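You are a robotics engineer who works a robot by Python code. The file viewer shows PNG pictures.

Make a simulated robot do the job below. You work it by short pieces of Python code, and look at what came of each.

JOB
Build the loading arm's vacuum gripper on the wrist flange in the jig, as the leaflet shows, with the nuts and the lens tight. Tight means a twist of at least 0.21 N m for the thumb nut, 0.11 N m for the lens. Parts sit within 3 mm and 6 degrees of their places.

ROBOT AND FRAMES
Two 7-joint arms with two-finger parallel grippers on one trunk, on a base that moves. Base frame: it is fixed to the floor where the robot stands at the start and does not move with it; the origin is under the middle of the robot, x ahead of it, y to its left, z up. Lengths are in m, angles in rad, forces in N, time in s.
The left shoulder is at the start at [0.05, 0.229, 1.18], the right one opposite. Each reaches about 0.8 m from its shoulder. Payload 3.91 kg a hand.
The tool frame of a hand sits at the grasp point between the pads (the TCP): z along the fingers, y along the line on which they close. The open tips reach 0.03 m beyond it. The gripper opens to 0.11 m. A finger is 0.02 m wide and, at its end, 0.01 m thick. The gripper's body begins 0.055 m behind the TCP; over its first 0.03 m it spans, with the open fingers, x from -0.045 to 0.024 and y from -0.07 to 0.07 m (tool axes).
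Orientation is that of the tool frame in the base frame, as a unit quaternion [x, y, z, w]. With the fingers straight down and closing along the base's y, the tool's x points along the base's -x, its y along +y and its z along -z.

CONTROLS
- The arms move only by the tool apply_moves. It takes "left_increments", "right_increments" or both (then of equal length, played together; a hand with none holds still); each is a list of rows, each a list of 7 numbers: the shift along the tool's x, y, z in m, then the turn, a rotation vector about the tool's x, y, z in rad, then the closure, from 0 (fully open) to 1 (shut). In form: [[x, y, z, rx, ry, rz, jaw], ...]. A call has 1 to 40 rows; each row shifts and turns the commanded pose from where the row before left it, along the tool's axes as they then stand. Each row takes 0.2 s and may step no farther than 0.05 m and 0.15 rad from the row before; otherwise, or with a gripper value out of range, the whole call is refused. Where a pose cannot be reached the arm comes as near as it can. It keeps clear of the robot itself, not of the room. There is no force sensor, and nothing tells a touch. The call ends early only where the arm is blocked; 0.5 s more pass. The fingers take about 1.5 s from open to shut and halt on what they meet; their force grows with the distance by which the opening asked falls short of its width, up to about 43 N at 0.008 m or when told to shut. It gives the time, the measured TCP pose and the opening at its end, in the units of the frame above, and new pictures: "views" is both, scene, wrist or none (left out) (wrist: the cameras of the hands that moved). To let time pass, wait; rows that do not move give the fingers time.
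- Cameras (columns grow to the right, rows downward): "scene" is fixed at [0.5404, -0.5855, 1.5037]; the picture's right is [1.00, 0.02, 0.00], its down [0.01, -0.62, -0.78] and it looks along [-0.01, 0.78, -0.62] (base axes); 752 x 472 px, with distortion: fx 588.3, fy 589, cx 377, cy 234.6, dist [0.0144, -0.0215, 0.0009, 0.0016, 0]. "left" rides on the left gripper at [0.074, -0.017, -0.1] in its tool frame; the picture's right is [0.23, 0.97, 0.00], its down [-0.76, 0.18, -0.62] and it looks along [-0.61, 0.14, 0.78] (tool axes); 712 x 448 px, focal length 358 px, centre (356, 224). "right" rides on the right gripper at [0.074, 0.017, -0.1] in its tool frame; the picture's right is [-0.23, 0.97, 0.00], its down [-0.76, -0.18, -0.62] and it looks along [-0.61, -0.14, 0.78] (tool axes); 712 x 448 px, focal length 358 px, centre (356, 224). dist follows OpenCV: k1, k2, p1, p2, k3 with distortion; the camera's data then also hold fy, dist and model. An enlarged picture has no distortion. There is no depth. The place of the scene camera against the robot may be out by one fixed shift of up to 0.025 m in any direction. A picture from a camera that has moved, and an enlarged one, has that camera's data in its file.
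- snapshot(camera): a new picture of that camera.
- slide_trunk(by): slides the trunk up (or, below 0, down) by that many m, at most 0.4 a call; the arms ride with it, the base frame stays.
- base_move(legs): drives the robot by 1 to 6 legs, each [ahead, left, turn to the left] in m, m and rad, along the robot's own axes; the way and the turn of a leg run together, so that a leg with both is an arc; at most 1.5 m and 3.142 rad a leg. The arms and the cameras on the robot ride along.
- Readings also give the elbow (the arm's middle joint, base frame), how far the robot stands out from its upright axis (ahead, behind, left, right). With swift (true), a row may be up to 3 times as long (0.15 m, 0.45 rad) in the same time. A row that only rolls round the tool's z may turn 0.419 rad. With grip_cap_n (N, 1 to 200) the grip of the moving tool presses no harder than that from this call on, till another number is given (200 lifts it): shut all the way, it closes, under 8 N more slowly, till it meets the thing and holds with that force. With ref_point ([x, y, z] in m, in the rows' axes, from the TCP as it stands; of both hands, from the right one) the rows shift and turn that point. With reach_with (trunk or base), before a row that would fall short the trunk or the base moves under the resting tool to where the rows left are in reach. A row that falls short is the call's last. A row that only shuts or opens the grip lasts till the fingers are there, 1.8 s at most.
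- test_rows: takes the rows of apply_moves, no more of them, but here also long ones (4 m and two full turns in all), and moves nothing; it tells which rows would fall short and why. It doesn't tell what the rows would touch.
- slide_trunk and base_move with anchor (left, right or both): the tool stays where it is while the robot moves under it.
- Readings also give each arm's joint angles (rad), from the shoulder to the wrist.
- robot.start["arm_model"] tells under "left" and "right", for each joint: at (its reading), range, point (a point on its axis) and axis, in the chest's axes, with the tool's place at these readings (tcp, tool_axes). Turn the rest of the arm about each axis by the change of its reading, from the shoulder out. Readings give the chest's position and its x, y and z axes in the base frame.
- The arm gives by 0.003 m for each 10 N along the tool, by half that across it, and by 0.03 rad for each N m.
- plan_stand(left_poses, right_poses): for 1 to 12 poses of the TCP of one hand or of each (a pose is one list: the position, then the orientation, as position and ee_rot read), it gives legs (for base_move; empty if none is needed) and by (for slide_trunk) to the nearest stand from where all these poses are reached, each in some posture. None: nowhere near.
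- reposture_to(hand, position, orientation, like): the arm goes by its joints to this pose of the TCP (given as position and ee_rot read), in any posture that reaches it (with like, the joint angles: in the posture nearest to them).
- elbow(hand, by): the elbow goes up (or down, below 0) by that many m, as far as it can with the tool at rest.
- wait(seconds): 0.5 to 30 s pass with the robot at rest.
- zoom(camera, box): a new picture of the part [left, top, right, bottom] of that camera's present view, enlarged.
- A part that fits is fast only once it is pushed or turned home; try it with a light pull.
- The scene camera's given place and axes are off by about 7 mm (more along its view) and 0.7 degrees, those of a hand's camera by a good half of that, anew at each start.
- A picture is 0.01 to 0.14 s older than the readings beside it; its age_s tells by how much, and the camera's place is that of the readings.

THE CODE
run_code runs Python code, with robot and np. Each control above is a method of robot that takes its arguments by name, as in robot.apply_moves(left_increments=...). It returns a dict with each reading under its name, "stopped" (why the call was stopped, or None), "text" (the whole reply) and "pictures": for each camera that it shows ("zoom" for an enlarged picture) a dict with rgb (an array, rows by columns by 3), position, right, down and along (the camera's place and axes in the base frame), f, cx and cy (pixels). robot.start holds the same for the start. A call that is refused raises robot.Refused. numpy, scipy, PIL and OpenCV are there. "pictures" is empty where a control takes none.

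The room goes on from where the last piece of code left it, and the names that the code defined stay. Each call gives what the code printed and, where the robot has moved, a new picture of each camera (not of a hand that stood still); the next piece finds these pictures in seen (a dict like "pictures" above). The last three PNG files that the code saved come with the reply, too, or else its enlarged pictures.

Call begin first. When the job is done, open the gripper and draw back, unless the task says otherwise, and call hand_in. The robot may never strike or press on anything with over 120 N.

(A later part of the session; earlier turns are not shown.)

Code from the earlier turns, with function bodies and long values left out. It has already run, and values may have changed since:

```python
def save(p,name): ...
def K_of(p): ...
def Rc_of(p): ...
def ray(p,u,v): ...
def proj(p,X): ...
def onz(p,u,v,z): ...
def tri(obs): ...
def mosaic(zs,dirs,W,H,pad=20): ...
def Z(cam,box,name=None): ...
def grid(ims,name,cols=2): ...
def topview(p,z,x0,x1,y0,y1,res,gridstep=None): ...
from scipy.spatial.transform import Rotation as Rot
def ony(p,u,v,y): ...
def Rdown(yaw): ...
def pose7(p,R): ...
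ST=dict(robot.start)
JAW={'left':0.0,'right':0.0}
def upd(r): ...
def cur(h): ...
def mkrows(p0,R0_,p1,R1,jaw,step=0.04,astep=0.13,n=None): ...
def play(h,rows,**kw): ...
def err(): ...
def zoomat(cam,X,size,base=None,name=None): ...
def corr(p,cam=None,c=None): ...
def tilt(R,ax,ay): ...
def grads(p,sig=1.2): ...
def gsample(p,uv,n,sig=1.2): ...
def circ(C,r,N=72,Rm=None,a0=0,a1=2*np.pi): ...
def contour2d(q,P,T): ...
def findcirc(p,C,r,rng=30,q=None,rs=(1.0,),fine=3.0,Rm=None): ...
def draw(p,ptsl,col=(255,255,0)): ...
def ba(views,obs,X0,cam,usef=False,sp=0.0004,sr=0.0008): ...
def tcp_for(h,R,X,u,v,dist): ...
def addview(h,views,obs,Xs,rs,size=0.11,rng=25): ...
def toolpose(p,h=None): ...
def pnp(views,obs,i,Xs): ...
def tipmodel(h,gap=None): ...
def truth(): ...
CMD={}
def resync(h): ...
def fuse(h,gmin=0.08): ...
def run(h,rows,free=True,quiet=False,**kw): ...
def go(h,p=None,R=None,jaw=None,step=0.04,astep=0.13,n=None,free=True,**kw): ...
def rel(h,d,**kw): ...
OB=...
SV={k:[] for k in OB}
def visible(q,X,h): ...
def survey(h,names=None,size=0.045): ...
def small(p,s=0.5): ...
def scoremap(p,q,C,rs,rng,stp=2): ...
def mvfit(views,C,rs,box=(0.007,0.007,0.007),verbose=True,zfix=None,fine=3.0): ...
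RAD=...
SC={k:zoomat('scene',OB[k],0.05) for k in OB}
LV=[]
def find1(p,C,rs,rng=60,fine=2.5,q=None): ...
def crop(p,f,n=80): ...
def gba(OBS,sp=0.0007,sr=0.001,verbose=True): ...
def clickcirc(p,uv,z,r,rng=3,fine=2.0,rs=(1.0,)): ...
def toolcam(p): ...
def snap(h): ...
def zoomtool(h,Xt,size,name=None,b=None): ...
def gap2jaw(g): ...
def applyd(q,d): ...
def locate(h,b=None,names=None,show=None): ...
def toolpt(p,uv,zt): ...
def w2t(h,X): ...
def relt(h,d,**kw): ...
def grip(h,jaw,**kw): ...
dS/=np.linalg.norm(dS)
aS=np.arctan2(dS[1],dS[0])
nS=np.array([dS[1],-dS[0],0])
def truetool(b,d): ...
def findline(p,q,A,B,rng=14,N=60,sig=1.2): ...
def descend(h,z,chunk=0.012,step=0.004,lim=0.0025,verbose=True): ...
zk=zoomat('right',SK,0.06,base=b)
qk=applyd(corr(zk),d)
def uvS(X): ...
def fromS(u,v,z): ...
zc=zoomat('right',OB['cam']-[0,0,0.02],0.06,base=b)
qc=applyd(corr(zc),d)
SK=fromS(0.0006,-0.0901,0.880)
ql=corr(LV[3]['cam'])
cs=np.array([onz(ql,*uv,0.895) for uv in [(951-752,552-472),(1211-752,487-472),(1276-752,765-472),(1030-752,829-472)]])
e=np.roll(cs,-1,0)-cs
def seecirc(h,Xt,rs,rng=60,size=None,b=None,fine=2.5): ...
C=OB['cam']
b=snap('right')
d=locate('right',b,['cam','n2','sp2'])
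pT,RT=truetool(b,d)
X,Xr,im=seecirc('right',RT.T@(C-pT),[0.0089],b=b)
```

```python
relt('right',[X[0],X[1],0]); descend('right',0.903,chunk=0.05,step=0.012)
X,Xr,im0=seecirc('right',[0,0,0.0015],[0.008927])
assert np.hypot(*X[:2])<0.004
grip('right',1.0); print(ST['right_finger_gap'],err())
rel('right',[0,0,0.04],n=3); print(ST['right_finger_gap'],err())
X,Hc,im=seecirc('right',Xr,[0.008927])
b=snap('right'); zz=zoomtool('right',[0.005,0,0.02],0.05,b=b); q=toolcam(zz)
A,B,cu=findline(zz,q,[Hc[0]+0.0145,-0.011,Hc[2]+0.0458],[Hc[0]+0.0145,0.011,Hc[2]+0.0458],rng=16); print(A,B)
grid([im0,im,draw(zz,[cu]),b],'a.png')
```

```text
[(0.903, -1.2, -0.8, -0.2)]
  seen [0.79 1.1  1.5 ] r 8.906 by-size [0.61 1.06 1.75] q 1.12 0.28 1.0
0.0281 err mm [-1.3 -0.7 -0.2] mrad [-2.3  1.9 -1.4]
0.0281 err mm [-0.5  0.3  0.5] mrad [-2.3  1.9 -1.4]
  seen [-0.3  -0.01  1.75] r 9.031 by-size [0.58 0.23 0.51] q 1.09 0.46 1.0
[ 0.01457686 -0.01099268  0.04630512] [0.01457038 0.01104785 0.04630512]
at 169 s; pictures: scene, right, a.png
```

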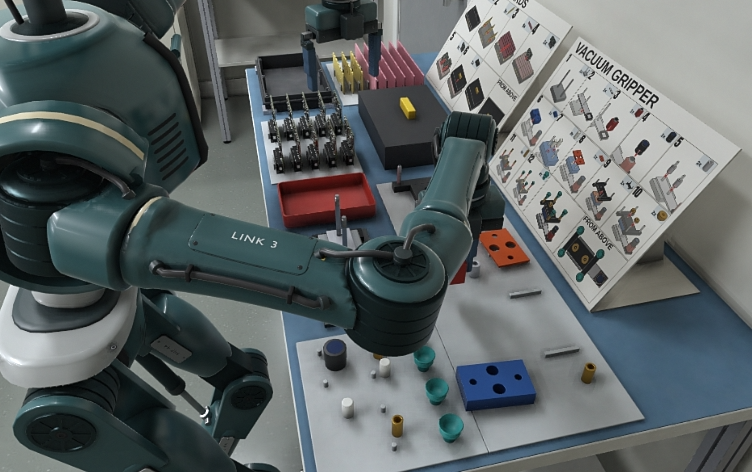

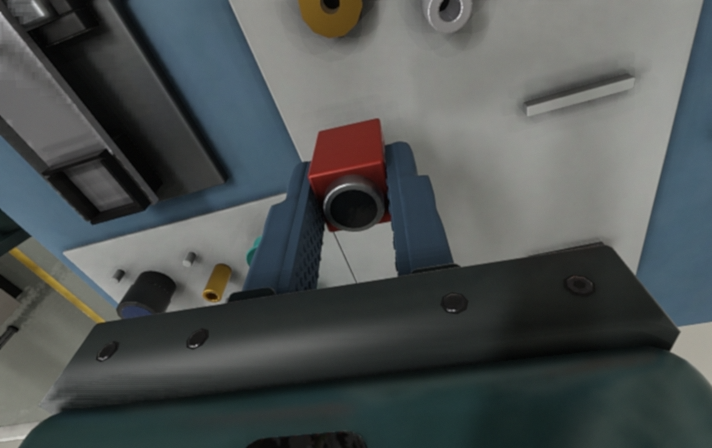

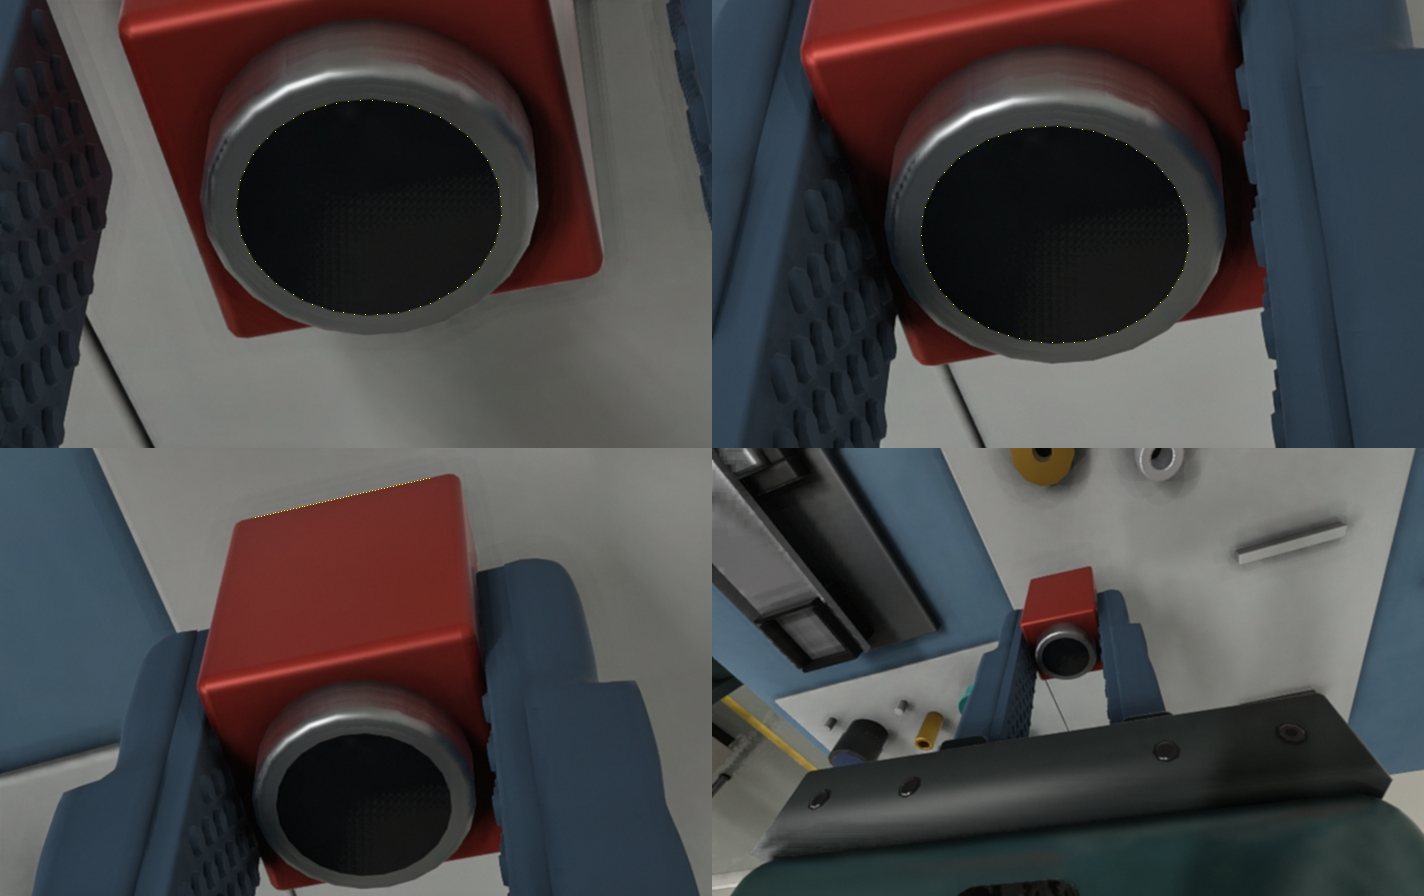

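```python
Hc=np.array([0.0005,0.0001,0.0005])
Rt=Rdown(aS-np.pi); T=SK-Rt@Hc
rel('right',[0,0,0.03]); go('right',[T[0],T[1],0.975],Rt,step=0.03); go('right',[T[0],T[1],0.943],step=0.012); print(err())
b=snap('right'); zz=zoomtool('right',[0.008,0,0.045],0.05,b=b)
try:
    d=locate('right',b,['n2']); 
except Exception as e: print(e)
q=toolcam(zz); zt=CMD['right'][0][2]-0.888; L=[]
for A,B in [([0.0183,-0.015,zt+0.008],[0.0183,0.015,zt+0.008]),([0.03,-0.02,zt+0.008],[0.015,-0.02,zt+0.008]),([0.03,0.02,zt+0.008],[0.015,0.02,zt+0.008])]:
    A,B,cu=findline(zz,q,A,B,rng=16); L.append(cu); print((A*1e3).round(2),(B*1e3).round(2))
grid([draw(zz,L),b],'a.png')
```

```text
err mm [-1.4 -0.9 -2.2] mrad [ 1.8 -3.7  0.7]
Residuals are not finite in the initial point.
[ 18.64 -14.93  62.82] [18.64 15.03 62.82]
[ 29.85 -21.13  62.82] [ 14.8  -21.29  62.82]
[22.35 19.23 62.82] [14.97 19.24 62.82]
at 172 s; pictures: scene, right, a.png
```

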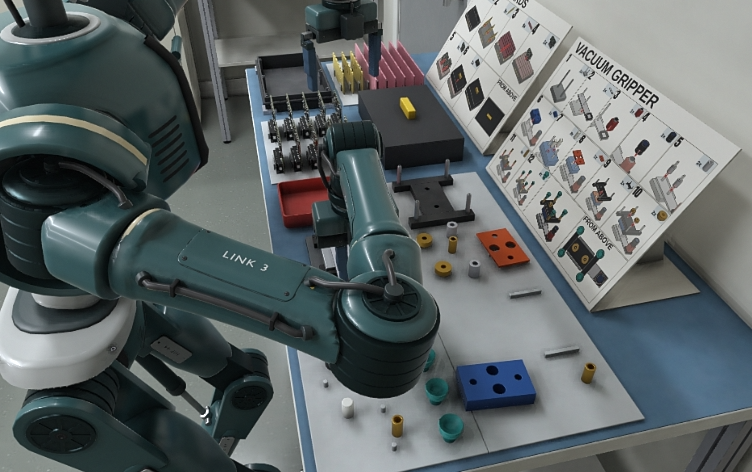

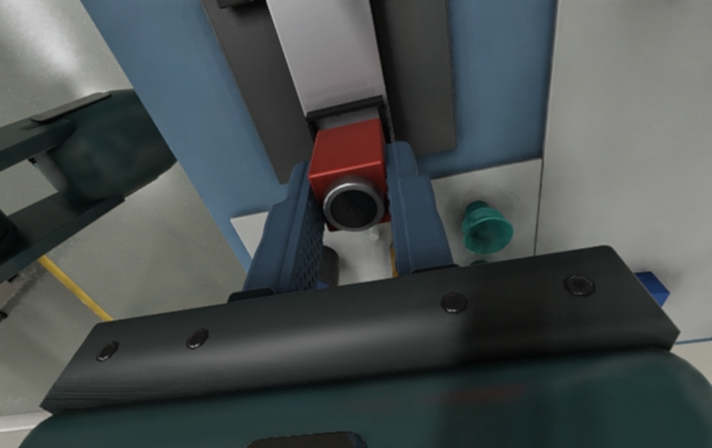

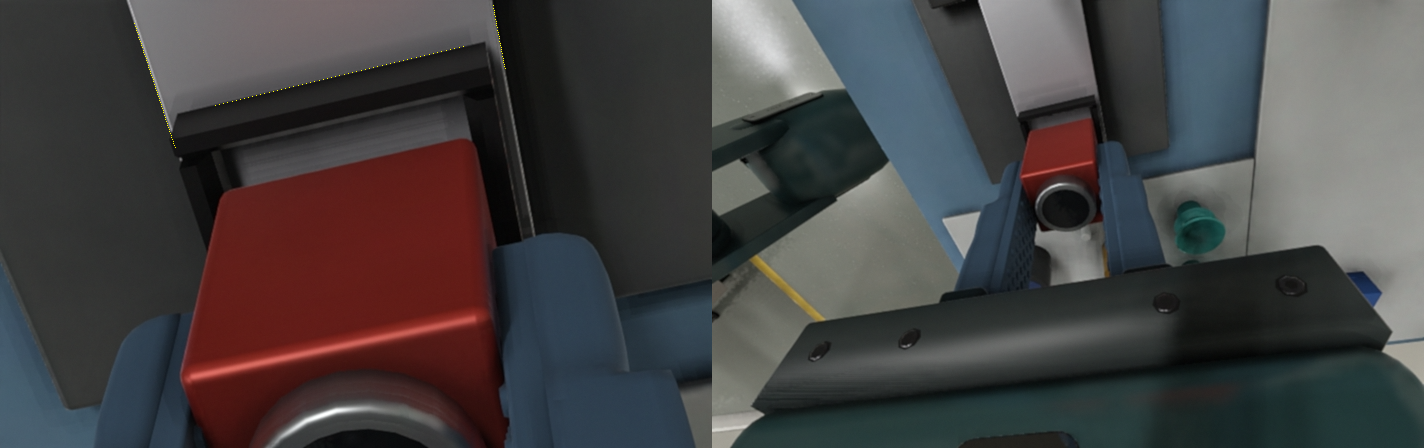

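```python
relt('right',[0.0001,-0.001,0])
descend('right',0.9235,chunk=0.004,step=0.002,lim=0.0035); print(err())
b=snap('right'); zz=zoomtool('right',[0.008,0,0.035],0.05,b=b)
X,Xr,im=seecirc('right',Hc,[0.008927],b=b)
q=toolcam(zz); L=[]; zt=0.0463
for A,B in [([0.0188,-0.015,zt],[0.0188,0.015,zt]),([0.04,-0.02,zt],[0.02,-0.02,zt]),([0.04,0.02,zt],[0.02,0.02,zt])]:
    A,B,cu=findline(zz,q,A,B,rng=20); L.append(cu); print((A*1e3).round(2),(B*1e3).round(2))
grid([draw(zz,L),b],'a.png')
```

```text
LAG err mm [-0.1 -0.7  3.8] mrad [-0.4  0.9  3.2]
[(0.9388, 0.1, -0.3, -1.0), (0.9348, -0.1, -0.2, -1.2), (0.9308, 0.1, 0.3, -0.4), (0.9268, -0.1, -0.6, 0.5), (0.9235, -0.1, -0.7, 3.8)]
err mm [-0.1 -0.7  3.8] mrad [-0.4  0.9  3.2]
  seen [0.6  0.23 0.5 ] r 8.931 by-size [0.63 0.24 0.45] q 1.13 0.28 1.0
[ 19.25 -14.91  46.3 ] [19.07 15.04 46.3 ]
[ 33.89 -19.32  46.3 ] [ 19.99 -19.38  46.3 ]
[24.32 20.54 46.3 ] [19.91 20.53 46.3 ]
at 177 s; pictures: scene, right, a.png
```

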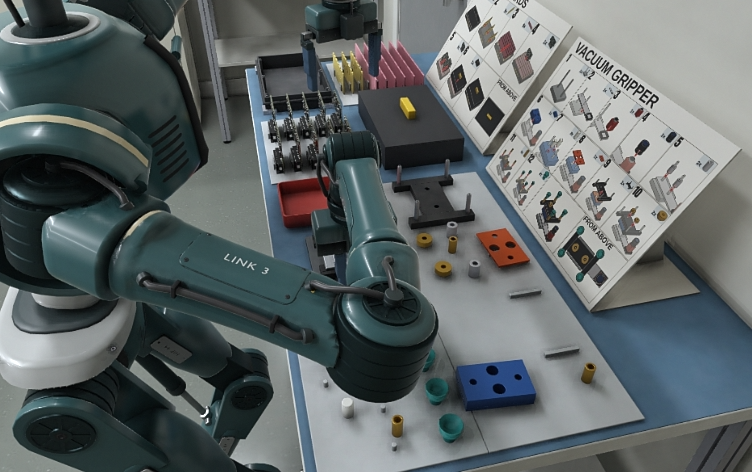

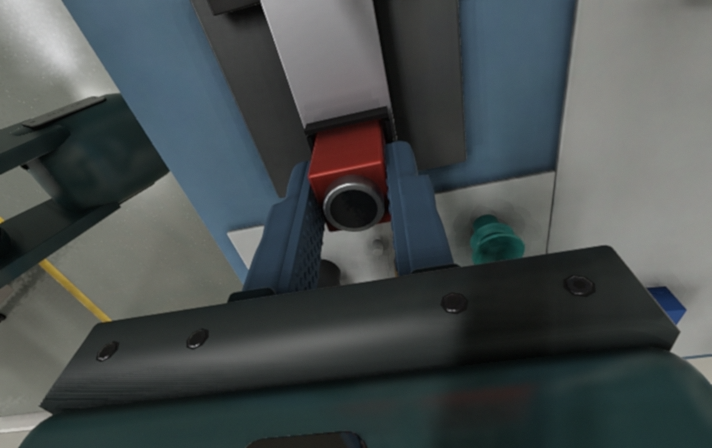

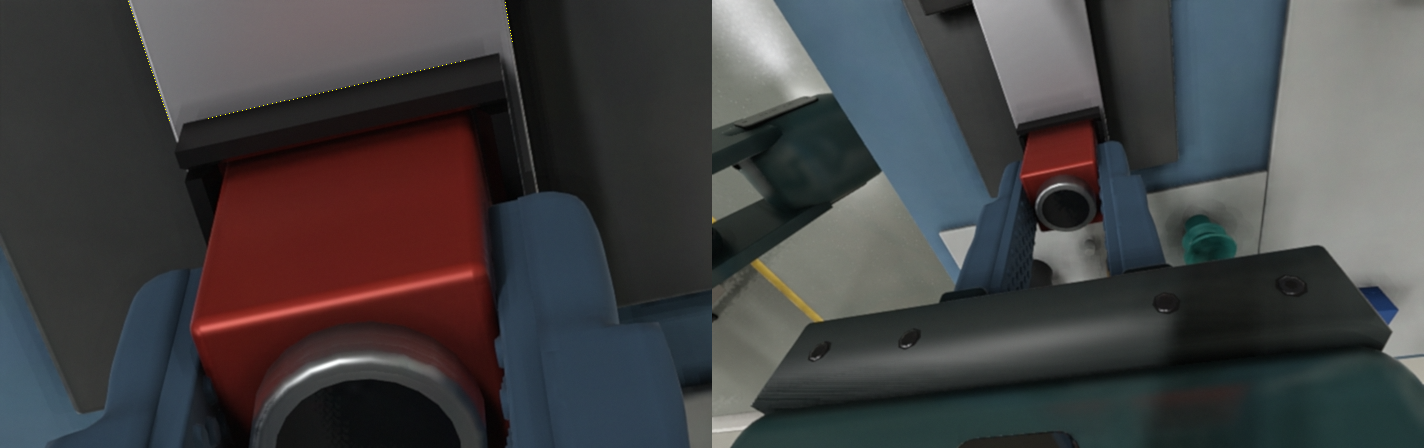

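```python
def wall():
    b=snap('right'); zz=zoomtool('right',[0.008,0,0.035],0.05,b=b); q=toolcam(zz)
    A,B,cu=findline(zz,q,[0.0188,-0.015,0.0463],[0.0188,0.015,0.0463],rng=20)
    X,Xr,im=seecirc('right',Hc,[0.008927],b=b)
    print('wall x',((A+B)[0]/2*1e3).round(2),err(),CMD['right'][0][2].round(4))
    return zz
rel('right',[0,0,-0.003],n=2,free=False); z1=wall()
rel('right',[0,0,0.006],n=2,free=False); z2=wall()
rel('right',[0,0,0.003],n=2,free=False); z3=wall()
grid([z1,z3],'a.png')
```

```text
seen [0.59 0.23 0.5 ] r 8.929 by-size [0.61 0.24 0.48] q 1.13 0.38 1.0
wall x 19.16 err mm [-0.  -0.6  6.7] mrad [-0.4  0.9  3.2] 0.9205
  seen [0.59 0.24 0.5 ] r 8.931 by-size [0.63 0.25 0.45] q 1.13 0.28 1.0
wall x 19.16 err mm [-0.1 -0.6  0.8] mrad [-1.7 -0.7  3.2] 0.9265
  seen [0.59 0.24 0.5 ] r 8.93 by-size [0.61 0.24 0.47] q 1.13 0.25 1.0
wall x 19.16 err mm [ 0.7 -0.6 -0.1] mrad [-0.1 -1.9  3.2] 0.9295
at 179 s; pictures: scene, a.png
```

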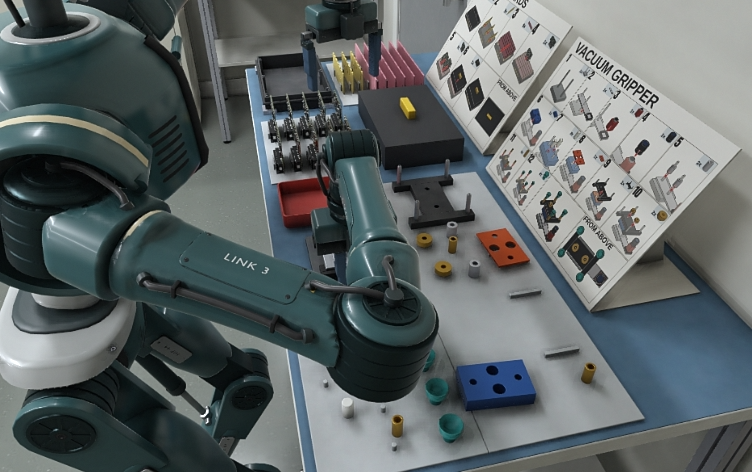

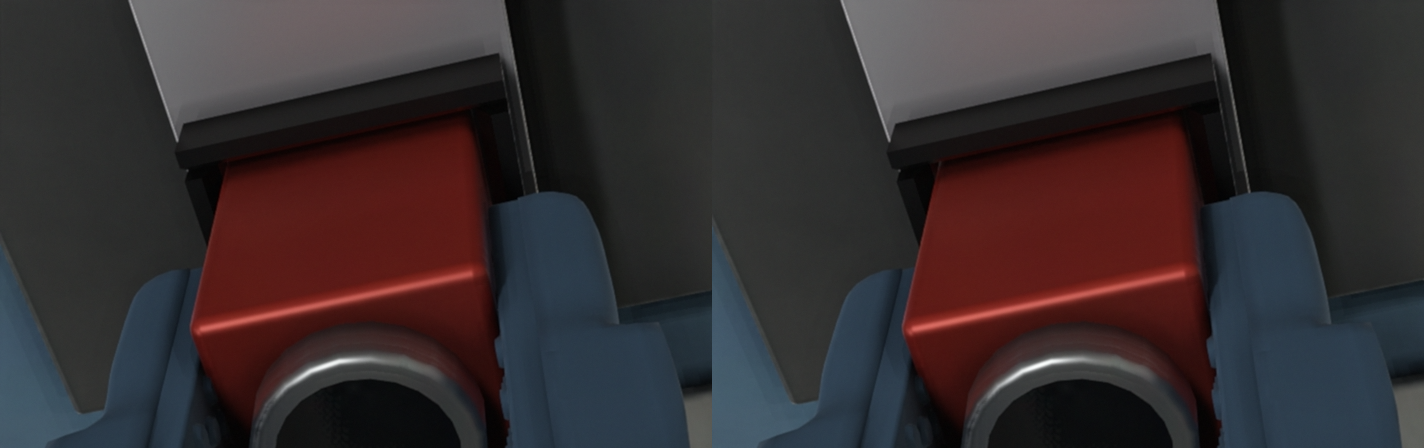

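```python
rel('right',[0,0,-0.0032],n=2,free=False); print(err())
grip('right',gap2jaw(0.046))
rel('right',[0,0,0.04],step=0.015); rel('right',[0,0,0.06])
go('right',fromS(0.0,-0.06,1.04))
b=snap('right'); d=locate('right',b,['n2','sp2','st2'])
zc=zoomat('right',SK+[0,0,0.046],0.04,base=b); qc=applyd(corr(zc),d); f=find1(zc,SK+[0,0,0.046],[0.008927],40,q=qc); X=onz(qc,*f['uv'],0.9262)
print(uvS(X),f['r'],uvS(qc['position']+(X-qc['position'])*0.008927/f['r']))
OB['lens']=np.array([0.483,-0.038,0.89])
zl=zoomat('right',OB['lens'],0.05,base=b); ql=applyd(corr(zl),d)
fl=find1(zl,OB['lens'],[0.011],70,q=ql); fs=find1(SC['lens'],OB['lens'],[0.011],40)
print('lens',tri([(ql,*fl['uv']),(corr(SC['lens']),*fs['uv'])]),fl['r'],fs['r'])
grid([draw(zc,[f['pts']]),draw(zl,[fl['pts']]),b,draw(SC['lens'],[fs['pts']])],'a.png')
```

```text
err mm [0.3 0.5 0.1] mrad [-1.3 -3.5  3.2]
locate [-0.   0.  -0.5 -0.4 -1.9  0.6] {'n2': 0.4, 'sp2': 0.4, 'st2': 0.1}
[-1.51210721e-04 -8.97530280e-02  9.26200000e-01] 0.008926869940884324 [-1.51507351e-04 -8.97546059e-02  9.26196792e-01]
lens (array([ 0.48315442, -0.04400702,  0.88709948]), [array([ 0.1, -0. ]), array([-0.1, -0. ])]) 0.01121532779315109 0.011632377514215742
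at 183 s; pictures: scene, right, a.png
```

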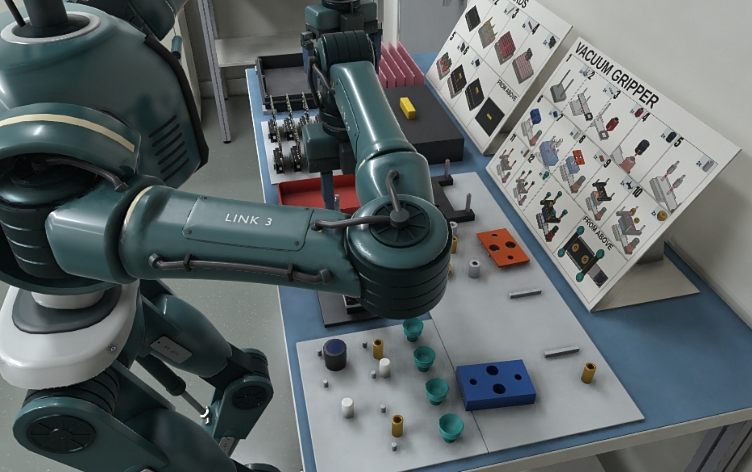

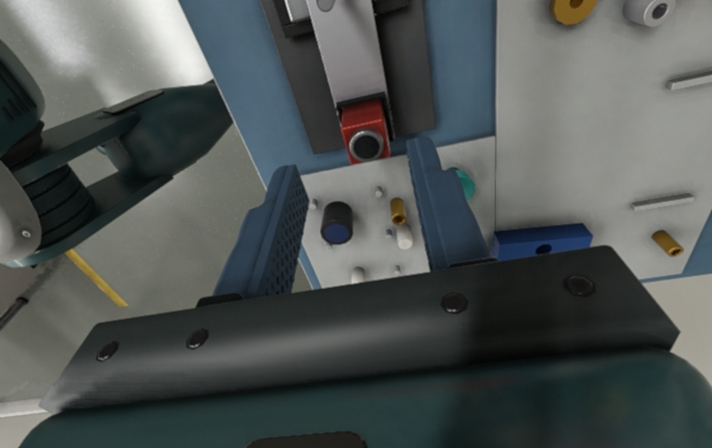

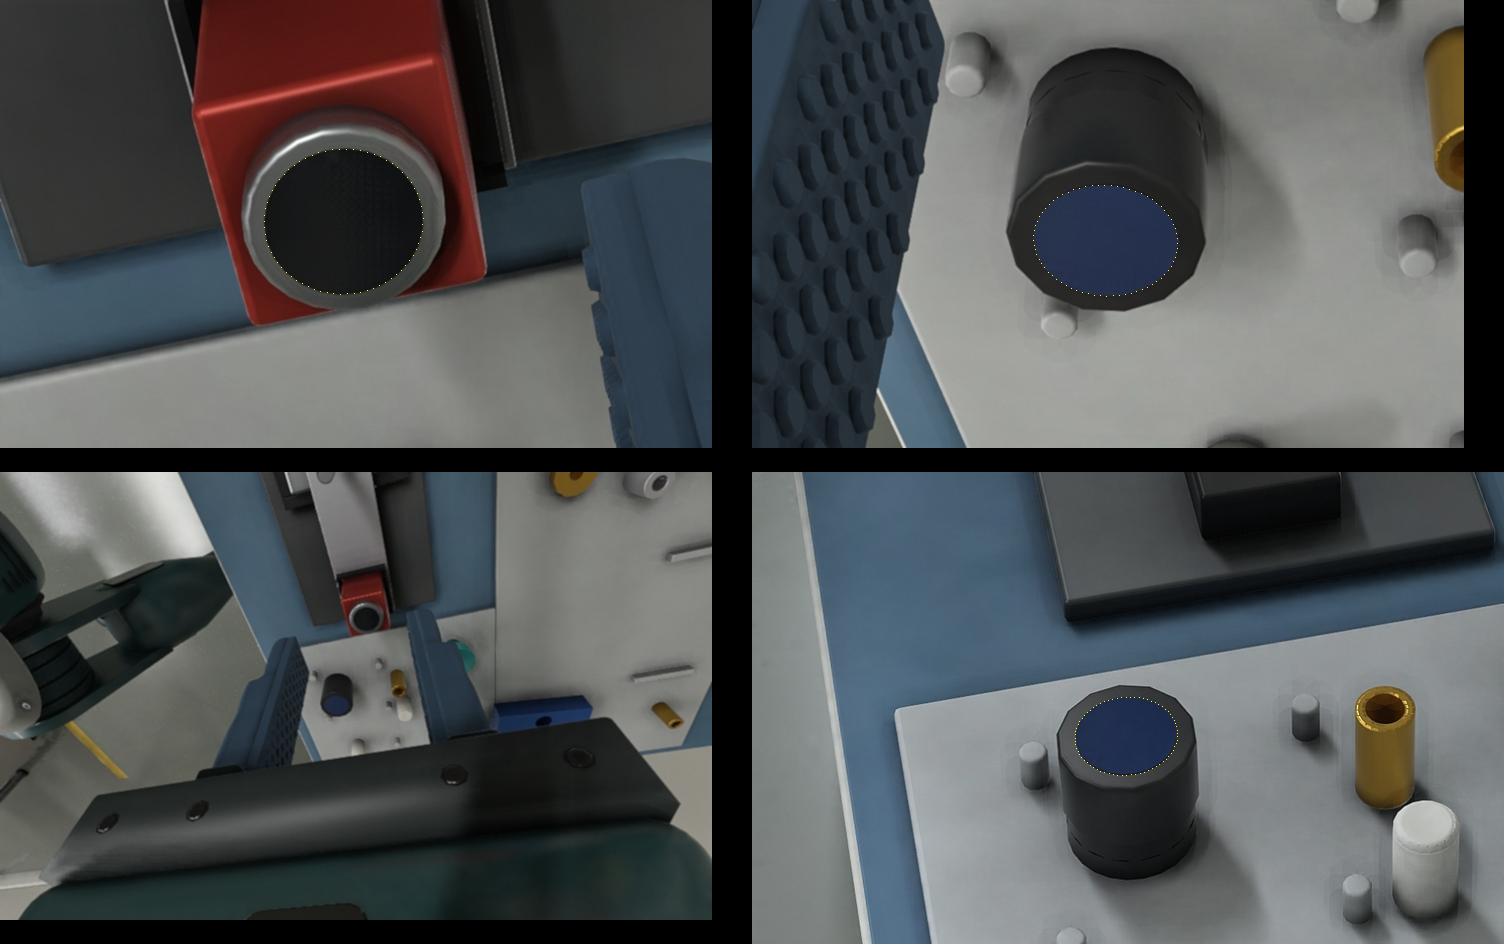

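```python
OB['mount']=X.copy(); RAD['mount']=[0.008927]
OB['lens']=np.array([0.48315,-0.0440,0.8871])
def polyphase(p,q,C,rc,n=12,rcs=(0.985,1,1.015)):
    """angle of a corner of the n-gon (in the frame of q), mod 2pi/n"""
    best=[]
    for s in rcs:
        for ph in np.arange(0,2*np.pi/n,0.005):
            a=ph+np.arange(n+1)*2*np.pi/n; Vx=np.c_[np.cos(a),np.sin(a),0*a]*rc*s+C
            t=np.linspace(0.05,0.95,8)[:,None,None]; P=(Vx[:-1]*(1-t)+Vx[1:]*t).reshape(-1,3); T=np.tile(Vx[1:]-Vx[:-1],(8,1)); T/=np.linalg.norm(T,axis=1)[:,None]
            uv,nn=contour2d(q,P,T); best.append((np.sqrt(gsample(p,uv[None]-0.5,nn[None])).mean(),ph,s,uv-0.5))
    k=max(best,key=lambda x:x[0]); return k[1],k[2]*rc,k[3]
ph,rc,uv=polyphase(zl,ql,OB['lens'],0.0157,rcs=(0.97,0.985,1,1.015,1.03)); print(ph,rc)
im0=draw(zl,[uv])
yaw=ph+np.pi/12; yaw=yaw-np.round((yaw+1.2)/(np.pi/6))*np.pi/6; print(yaw)
C=OB['lens']
go('right',[C[0],C[1],1.02],Rdown(yaw),jaw=gap2jaw(0.048)); go('right',[C[0],C[1],0.932]); print(err(),ST['right_joint angles'],ST['right_elbow'])
X,Xr,im=seecirc('right',w2t('right',C),[0.0114])
grid([im0,im],'a.png')
```

```text
0.115 0.015464499999999999
-1.1939969389957472
err mm [ 1.  -1.1 -0.6] mrad [-4.4  0.6  3. ] [1.227, 0.977, -1.464, 2.393, -1.831, 1.592, -0.3] [0.4894, -0.345, 1.122]
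  seen [ 1.07 -0.62 44.85] r 11.469 by-size [ 1.53 -0.49 43.94] q 0.7 0.27 1.0
at 185 s; pictures: scene, right, a.png
```

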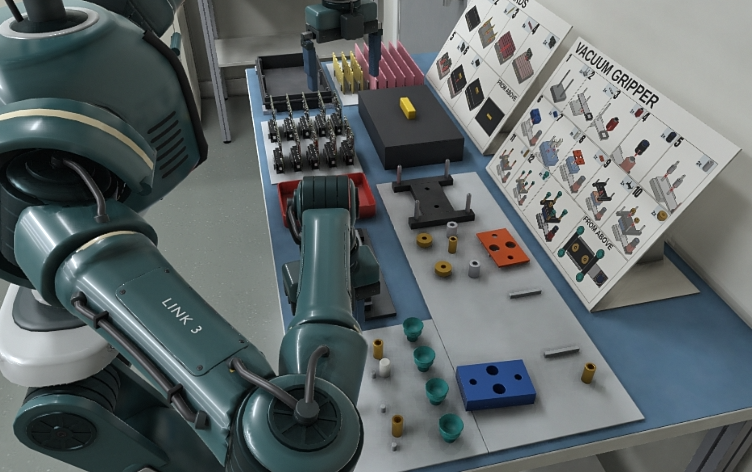

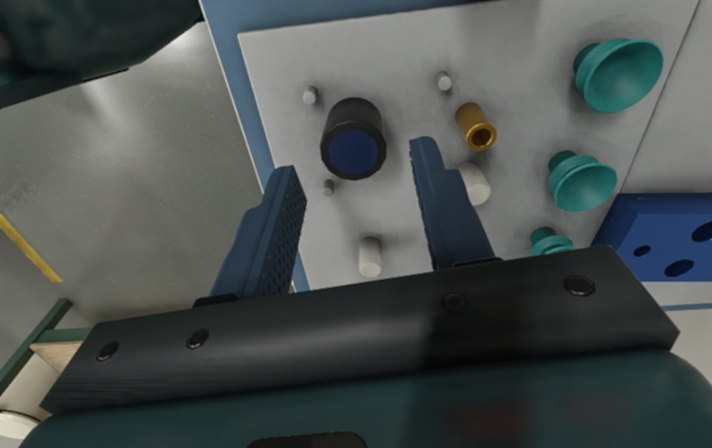

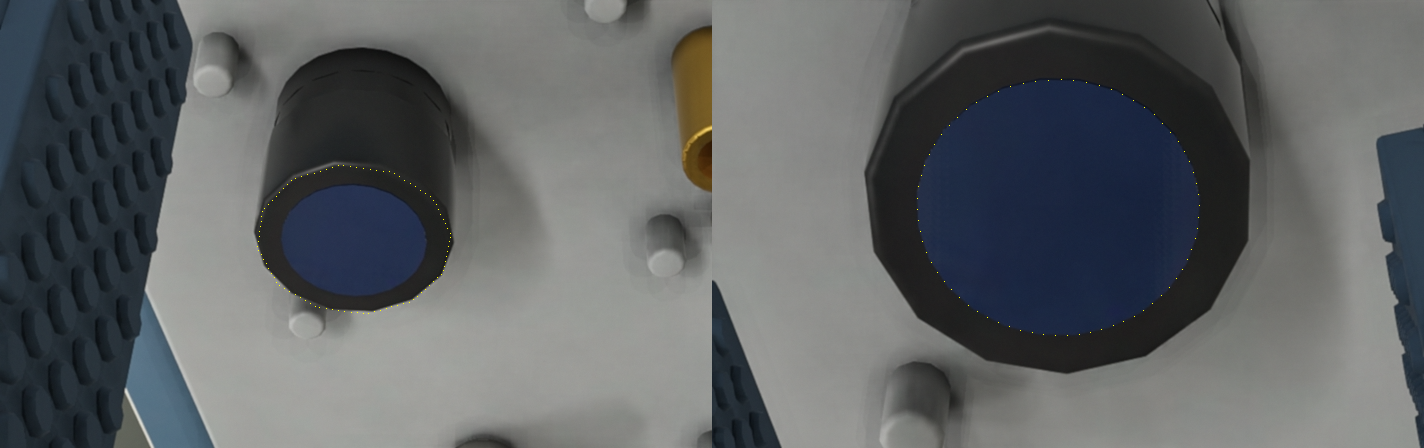

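```python
def flats(h,X,rc,n,b=None,rcs=(0.975,0.99,1,1.01,1.025)):
    z=zoomtool(h,X,rc*2.6,b=b); ph,r,uv=polyphase(z,toolcam(z),np.array(X),rc,n,rcs)
    w=2*np.pi/n; e=(ph+w/2-np.pi/2+w/2)%w-w/2   # turn about tool z that brings the pads onto flats
    print('  flats off',round(e,3),'rc',round(r*1e3,2)); return e,draw(z,[uv])
e,im0=flats('right',X+[0,0,0.0005],0.016,14)
def turn(h,a,c=(0,0,0),dz=0,per=0.3,free=False,**kw):
    N=max(1,int(np.ceil(abs(a)/per))); c=np.array([c[0],c[1],0.]); s=c-Rot.from_rotvec([0,0,a/N]).apply(c)
    return run(h,[[float(s[0]),float(s[1]),dz/N,0,0,a/N,float(JAW[h])]]*N,free=free,**kw)
relt('right',[X[0],X[1],0]); turn('right',e,free=True)
descend('right',0.899,chunk=0.05,step=0.012)
X,Xr,im1=seecirc('right',w2t('right',C)*[0,0,1],[0.01145])
assert np.hypot(*X[:2])<0.004
if np.hypot(*X[:2])>0.0008: relt('right',[X[0]*0.8,X[1]*0.8,0])
grip('right',1.0,grip_cap_n=20); print(ST['right_finger_gap'],err())
rel('right',[0,0,0.04],n=3); print(ST['right_finger_gap'],err())
X,Hl,im2=seecirc('right',X*[0,0,1],[0.01145]); e,im3=flats('right',Hl+[0,0,0.0005],0.016,14)
grid([im0,im1,im2,im3],'a.png')
```

```text
flats off 0.195 rc 15.6
[(0.899, 1.4, -0.0, -1.1)]
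  seen [-1.01 -0.14 11.9 ] r 11.422 by-size [-1.2  -0.19 12.19] q 0.64 0.26 1.0
0.0304 err mm [ 0.1 -0.8 -0.3] mrad [-0.6  1.3 -5.8]
0.0304 err mm [ 0.6  0.3 -0.6] mrad [-0.6  1.3 -5.8]
  seen [-0.47  0.14 11.9 ] r 11.489 by-size [-0.21  0.21 11.49] q 0.63 0.44 1.0
  flats off -0.009 rc 15.6
at 190 s; pictures: scene, right, a.png
```

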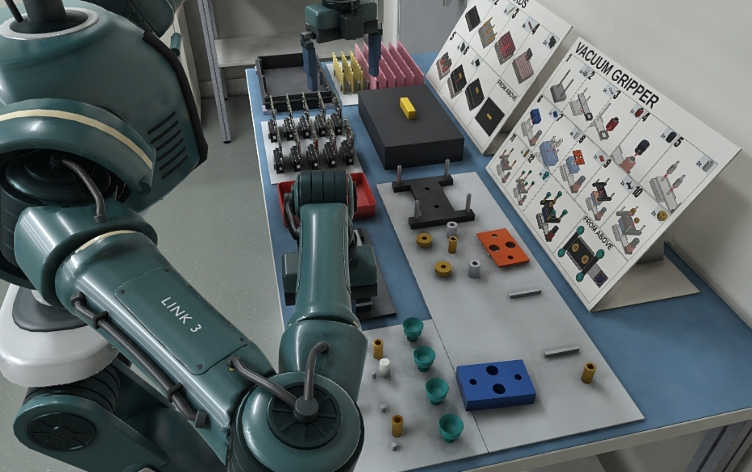

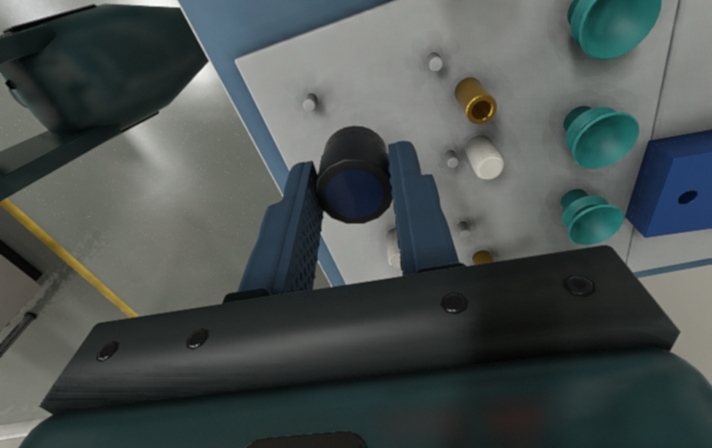

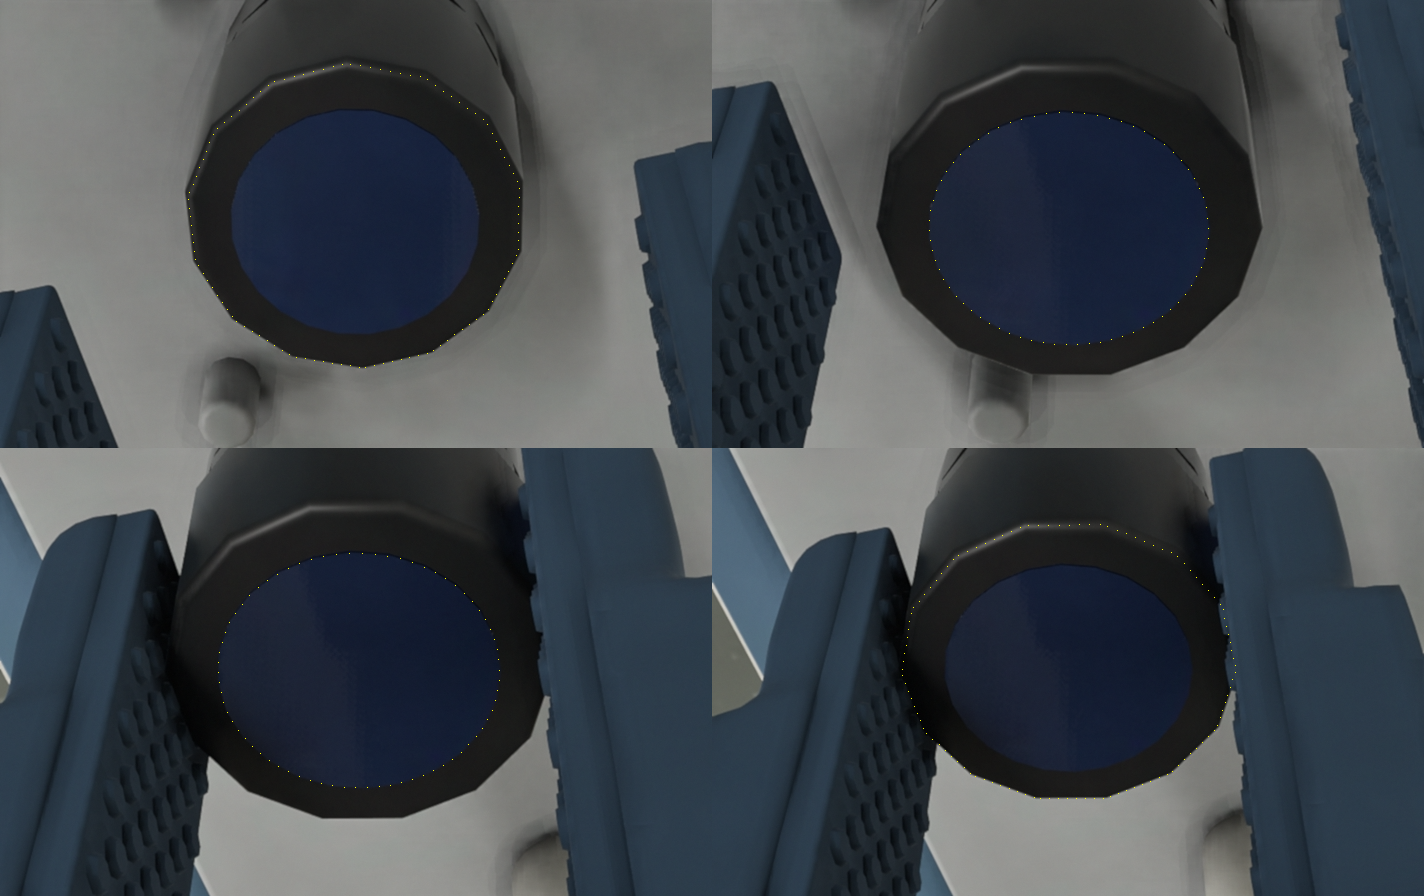

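```python
def obspose(h,X,az,tl,dist,u=345,v=150):
    R=Rdown(az-np.pi)@Rot.from_rotvec([0,-tl,0]).as_matrix()
    return tcp_for(h,R,X,u,v,dist),R
def test(h,p,R):
    p0,R0_=CMD[h]; return robot.test_rows(**{h+'_increments':mkrows(p0,R0_,np.array(p),R,JAW[h],0.05,0.15)[:40]})['text']
p,R=obspose('left',OB['mount'],1.35,0.62,0.40); print(p,R[:,2]); print(test('left',p,R))
M_=OB['mount']; print(test('right',[M_[0],M_[1],1.0],Rdown(1.2)))
```

```text
[0.54573777 0.29668881 1.07417475] [-0.12725059 -0.56692958 -0.81387846]
every row is in reach
every row is in reach
at 190 s; pictures: scene
```

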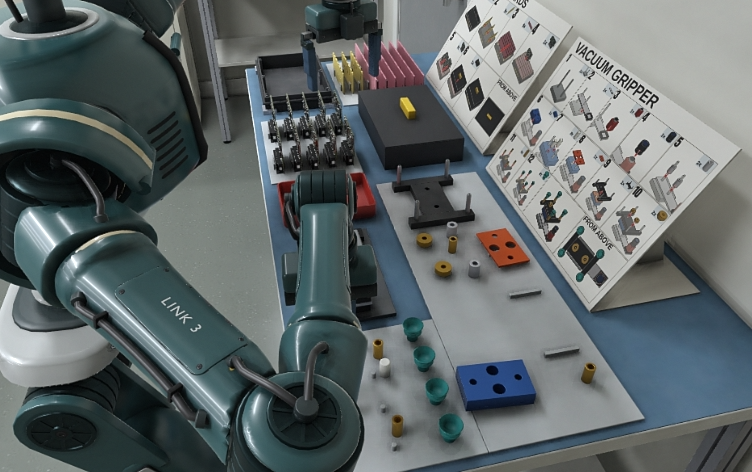

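```python
go('left',p,R); print(err(),ST['left_joint angles'])
rel('right',[0,0,0.065])
Hl=np.array([-0.0002,0.00015,0.0115])
go('right',[M_[0],M_[1],1.005],step=0.03)
y0=np.arctan2(-CMD['right'][1][1,0],-CMD['right'][1][0,0]); print(y0)
Rt=Rdown(1.15); T=M_-Rt@Hl
go('right',[T[0],T[1],1.005],Rt); print(err(),ST['right_joint angles'],ST['right_finger_gap'])
go('right',[T[0],T[1],0.9262+0.0435+0.010],step=0.01); print(err())
b=snap('right'); zz=zoomtool('right',[0.0,0,0.04],0.05,b=b)
X,Hl2,im2=seecirc('right',Hl,[0.01145],b=b)
bl=snap('left'); zl=zoomat('left',M_+[0,0,0.01],0.05,base=bl)
grid([zz,zl,b,bl],'a.png')
```

```text
err mm [-1.6 -1.2  1.6] mrad [-7.5  2.1  1.7] [1.672, 0.815, -1.576, 1.651, 2.232, -1.408, -1.229]
-1.3892950019483732
err mm [-0.5 -0.   0.3] mrad [-1.1  1.7  4.9] [1.447, 0.564, -1.419, 2.121, -1.614, 1.7, -2.501] 0.0304
err mm [ 1.3 -0.1  0.8] mrad [-1.6 -1.2  0.1]
  seen [-0.12  0.25 11.5 ] r 11.494 by-size [ 0.17  0.33 11.05] q 0.65 0.51 0.97
at 200 s; pictures: scene, right, left, a.png
```

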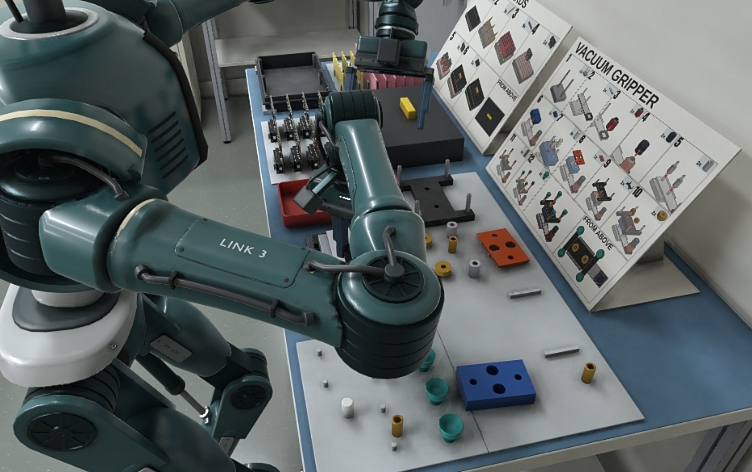

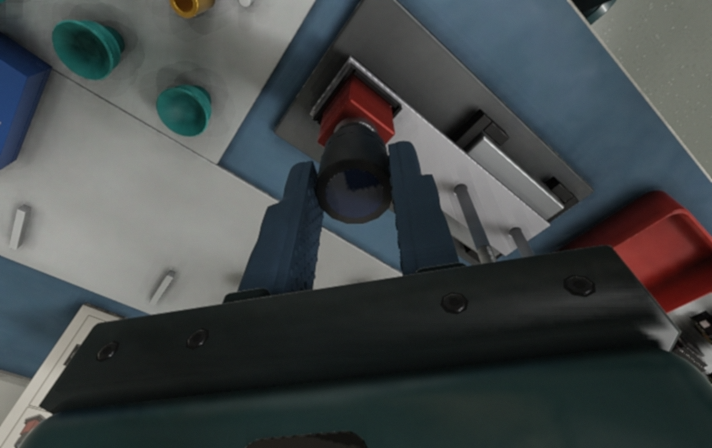

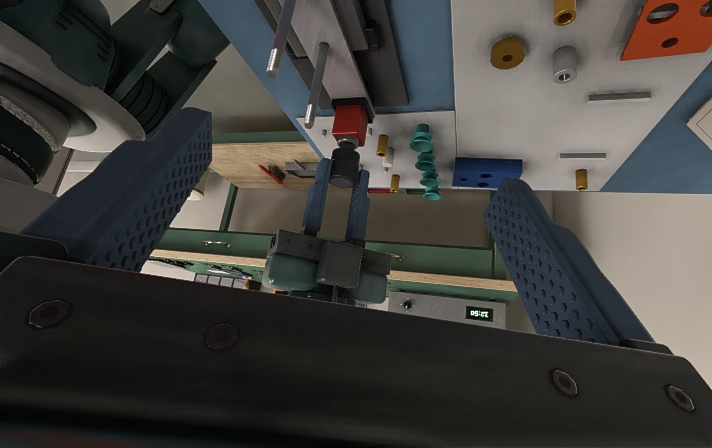

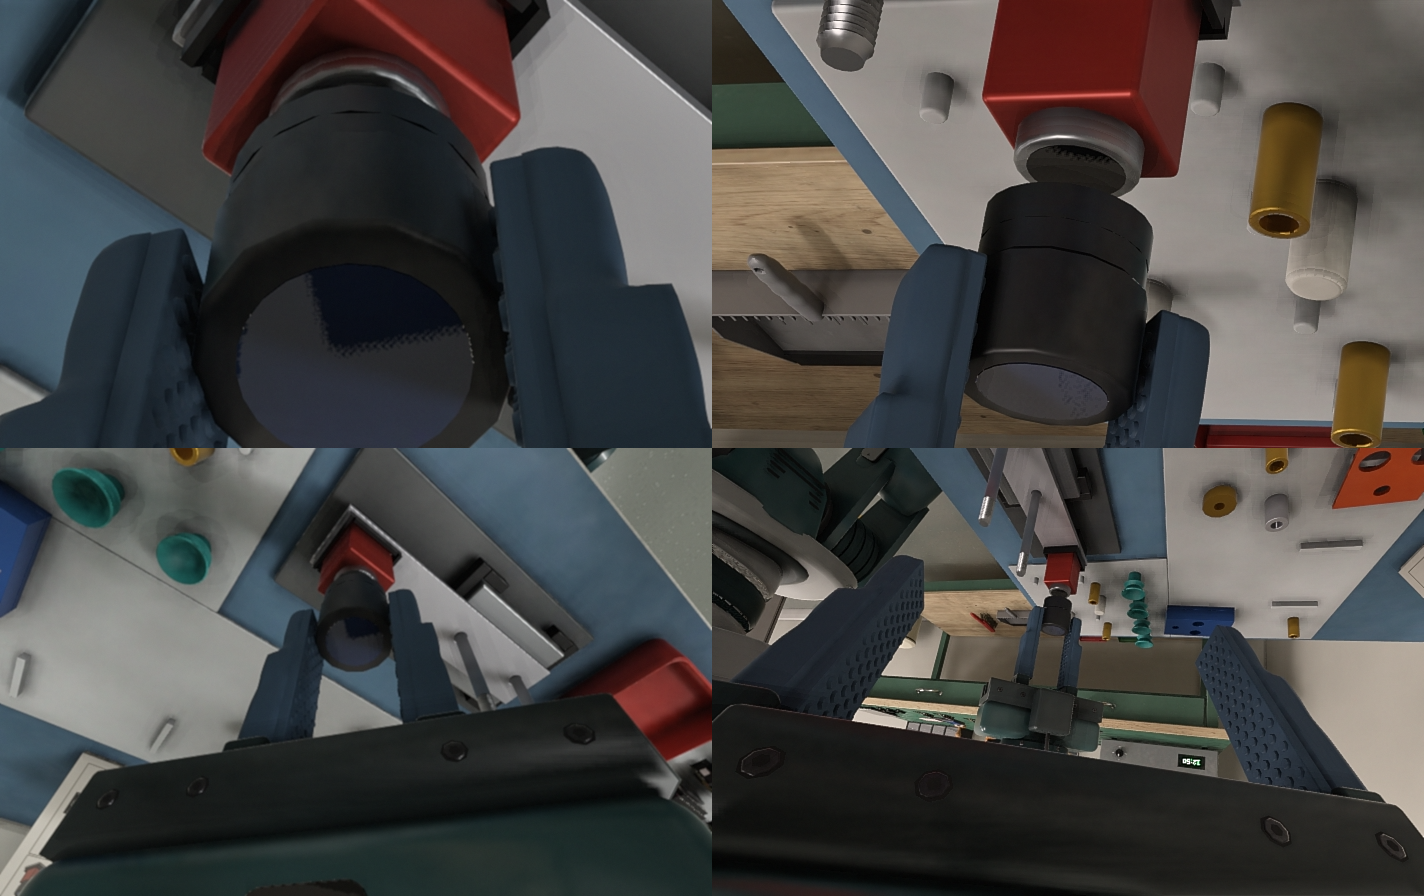

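```python
q=toolcam(zz); zt=CMD['right'][0][2]-0.9202+0.0006
a,c_=onz(q,202,152,zt),onz(q,522,117,zt); print('corners',(a*1e3).round(1),(c_*1e3).round(1),np.linalg.norm(a-c_),((a+c_)/2*1e3).round(2))
def leftfix(names,b=None):
    b=b or snap('left'); return b,locate('left',b,names,show='l.png')
bl,dl=leftfix(['mount','st1','st2','n2','sp2','b0','b1'],bl)
ql=applyd(corr(zl),dl)
def rayoff(q,uv,X):
    """point on the ray nearest to the vertical through X"""
    d=ray(q,*uv); t=((X-q['position'])[:2]@d[:2])/(d[:2]@d[:2]); return q['position']+t*d
f=findcirc(zl,rayoff(ql,(1043-712,393),M_),0.01145,rng=5,q=ql); P=rayoff(ql,f['uv'],M_); print('lens top',P,(P-M_)*1e3,f['r'],CMD['right'][0][2]-0.0113)
print('in tool',CMD['right'][1].T@((P-M_)*[1,1,0])*1e3)
grid([draw(zl,[f['pts']])],'a.png',1)
```

```text
corners [  3.6 -19.   60.2] [-0.9 20.2 60.2] 0.03938241737606538 [ 1.39  0.61 60.16]
locate [-0.2  0.1  0.3  1.3  0.1 -2.3] {'mount': 0.6, 'st1': 0.7, 'st2': 0.9, 'n2': 0.1, 'sp2': 0.5, 'b0': 1.3, 'b1': 18.8}
lens top [0.50697985 0.06522129 0.96920362] [ 0.32505428 -0.04313692 43.00361619] 0.011542128448190966 0.9684639999999999
in tool [-9.32804756e-02 -3.14356215e-01 -2.60097318e-06]
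at 200 s; pictures: l.png, a.png
```

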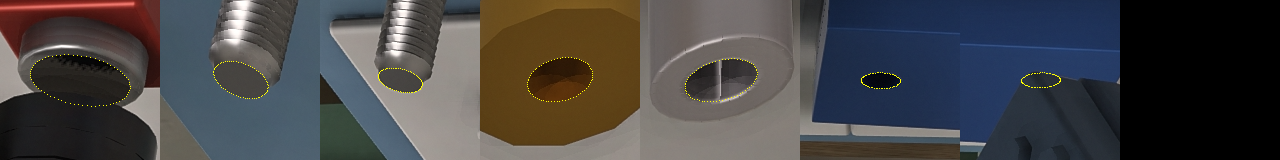

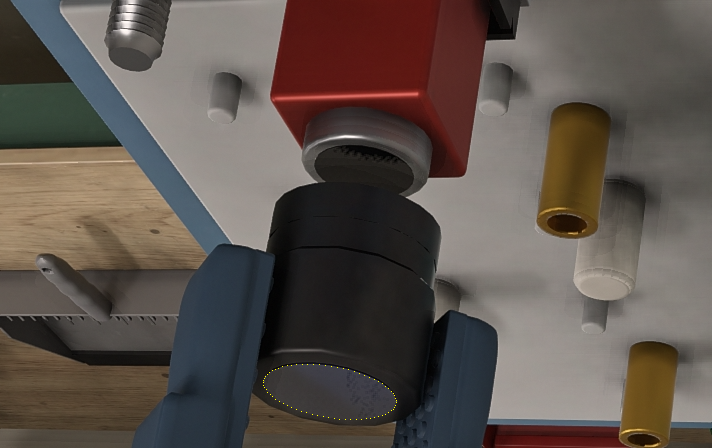

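```python
relt('right',[0.0008,0.00035,0])
def lensz(show=None):
    z=zoomat('left',M_+[0,0,0.015],0.05,base=bl); q=applyd(corr(z),dl)
    fm=None
    g=np.array([M_[0],M_[1],cur('right')[0][2]-0.0113])
    f=find1(z,g,[0.01145],16,q=q); P=rayoff(q,f['uv'],M_)
    print('lens top z %.2f lat %.2f r %.2f | cmd z %.1f'%(P[2]*1e3,np.linalg.norm((P-M_)[:2])*1e3,f['r']*1e3,CMD['right'][0][2]*1e3),err(),'gap',ST['right_finger_gap'],'j7',ST['right_joint angles'][6])
    return draw(z,[f['pts']])[::-1,::-1]
ims=[]
for zt in (0.972,0.969,0.9665,0.9645):
    descend('right',zt,chunk=0.02,step=0.002,verbose=False); ims.append(lensz())
    if ST['err'][0][2]>0.0022: break
grid(ims,'a.png')
```

```text
lens top z 960.84 lat 0.60 r 11.46 | cmd z 972.0 err mm [-0.3 -0.3 -0. ] mrad [-1.3 -1.   0.1] gap 0.0304 j7 -2.503
lens top z 958.84 lat 0.64 r 11.46 | cmd z 969.0 err mm [-0.8 -0.3  1.2] mrad [-1.3 -1.   0.1] gap 0.0304 j7 -2.505
lens top z 955.90 lat 0.48 r 11.47 | cmd z 966.5 err mm [-0.6  0.4  0.1] mrad [-2.4  0.6  0.1] gap 0.0304 j7 -2.506
lens top z 954.99 lat 0.50 r 11.45 | cmd z 964.5 err mm [-0.6  0.2  1.9] mrad [-1.3 -1.   0.1] gap 0.0304 j7 -2.506
at 203 s; pictures: scene, right, a.png
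```

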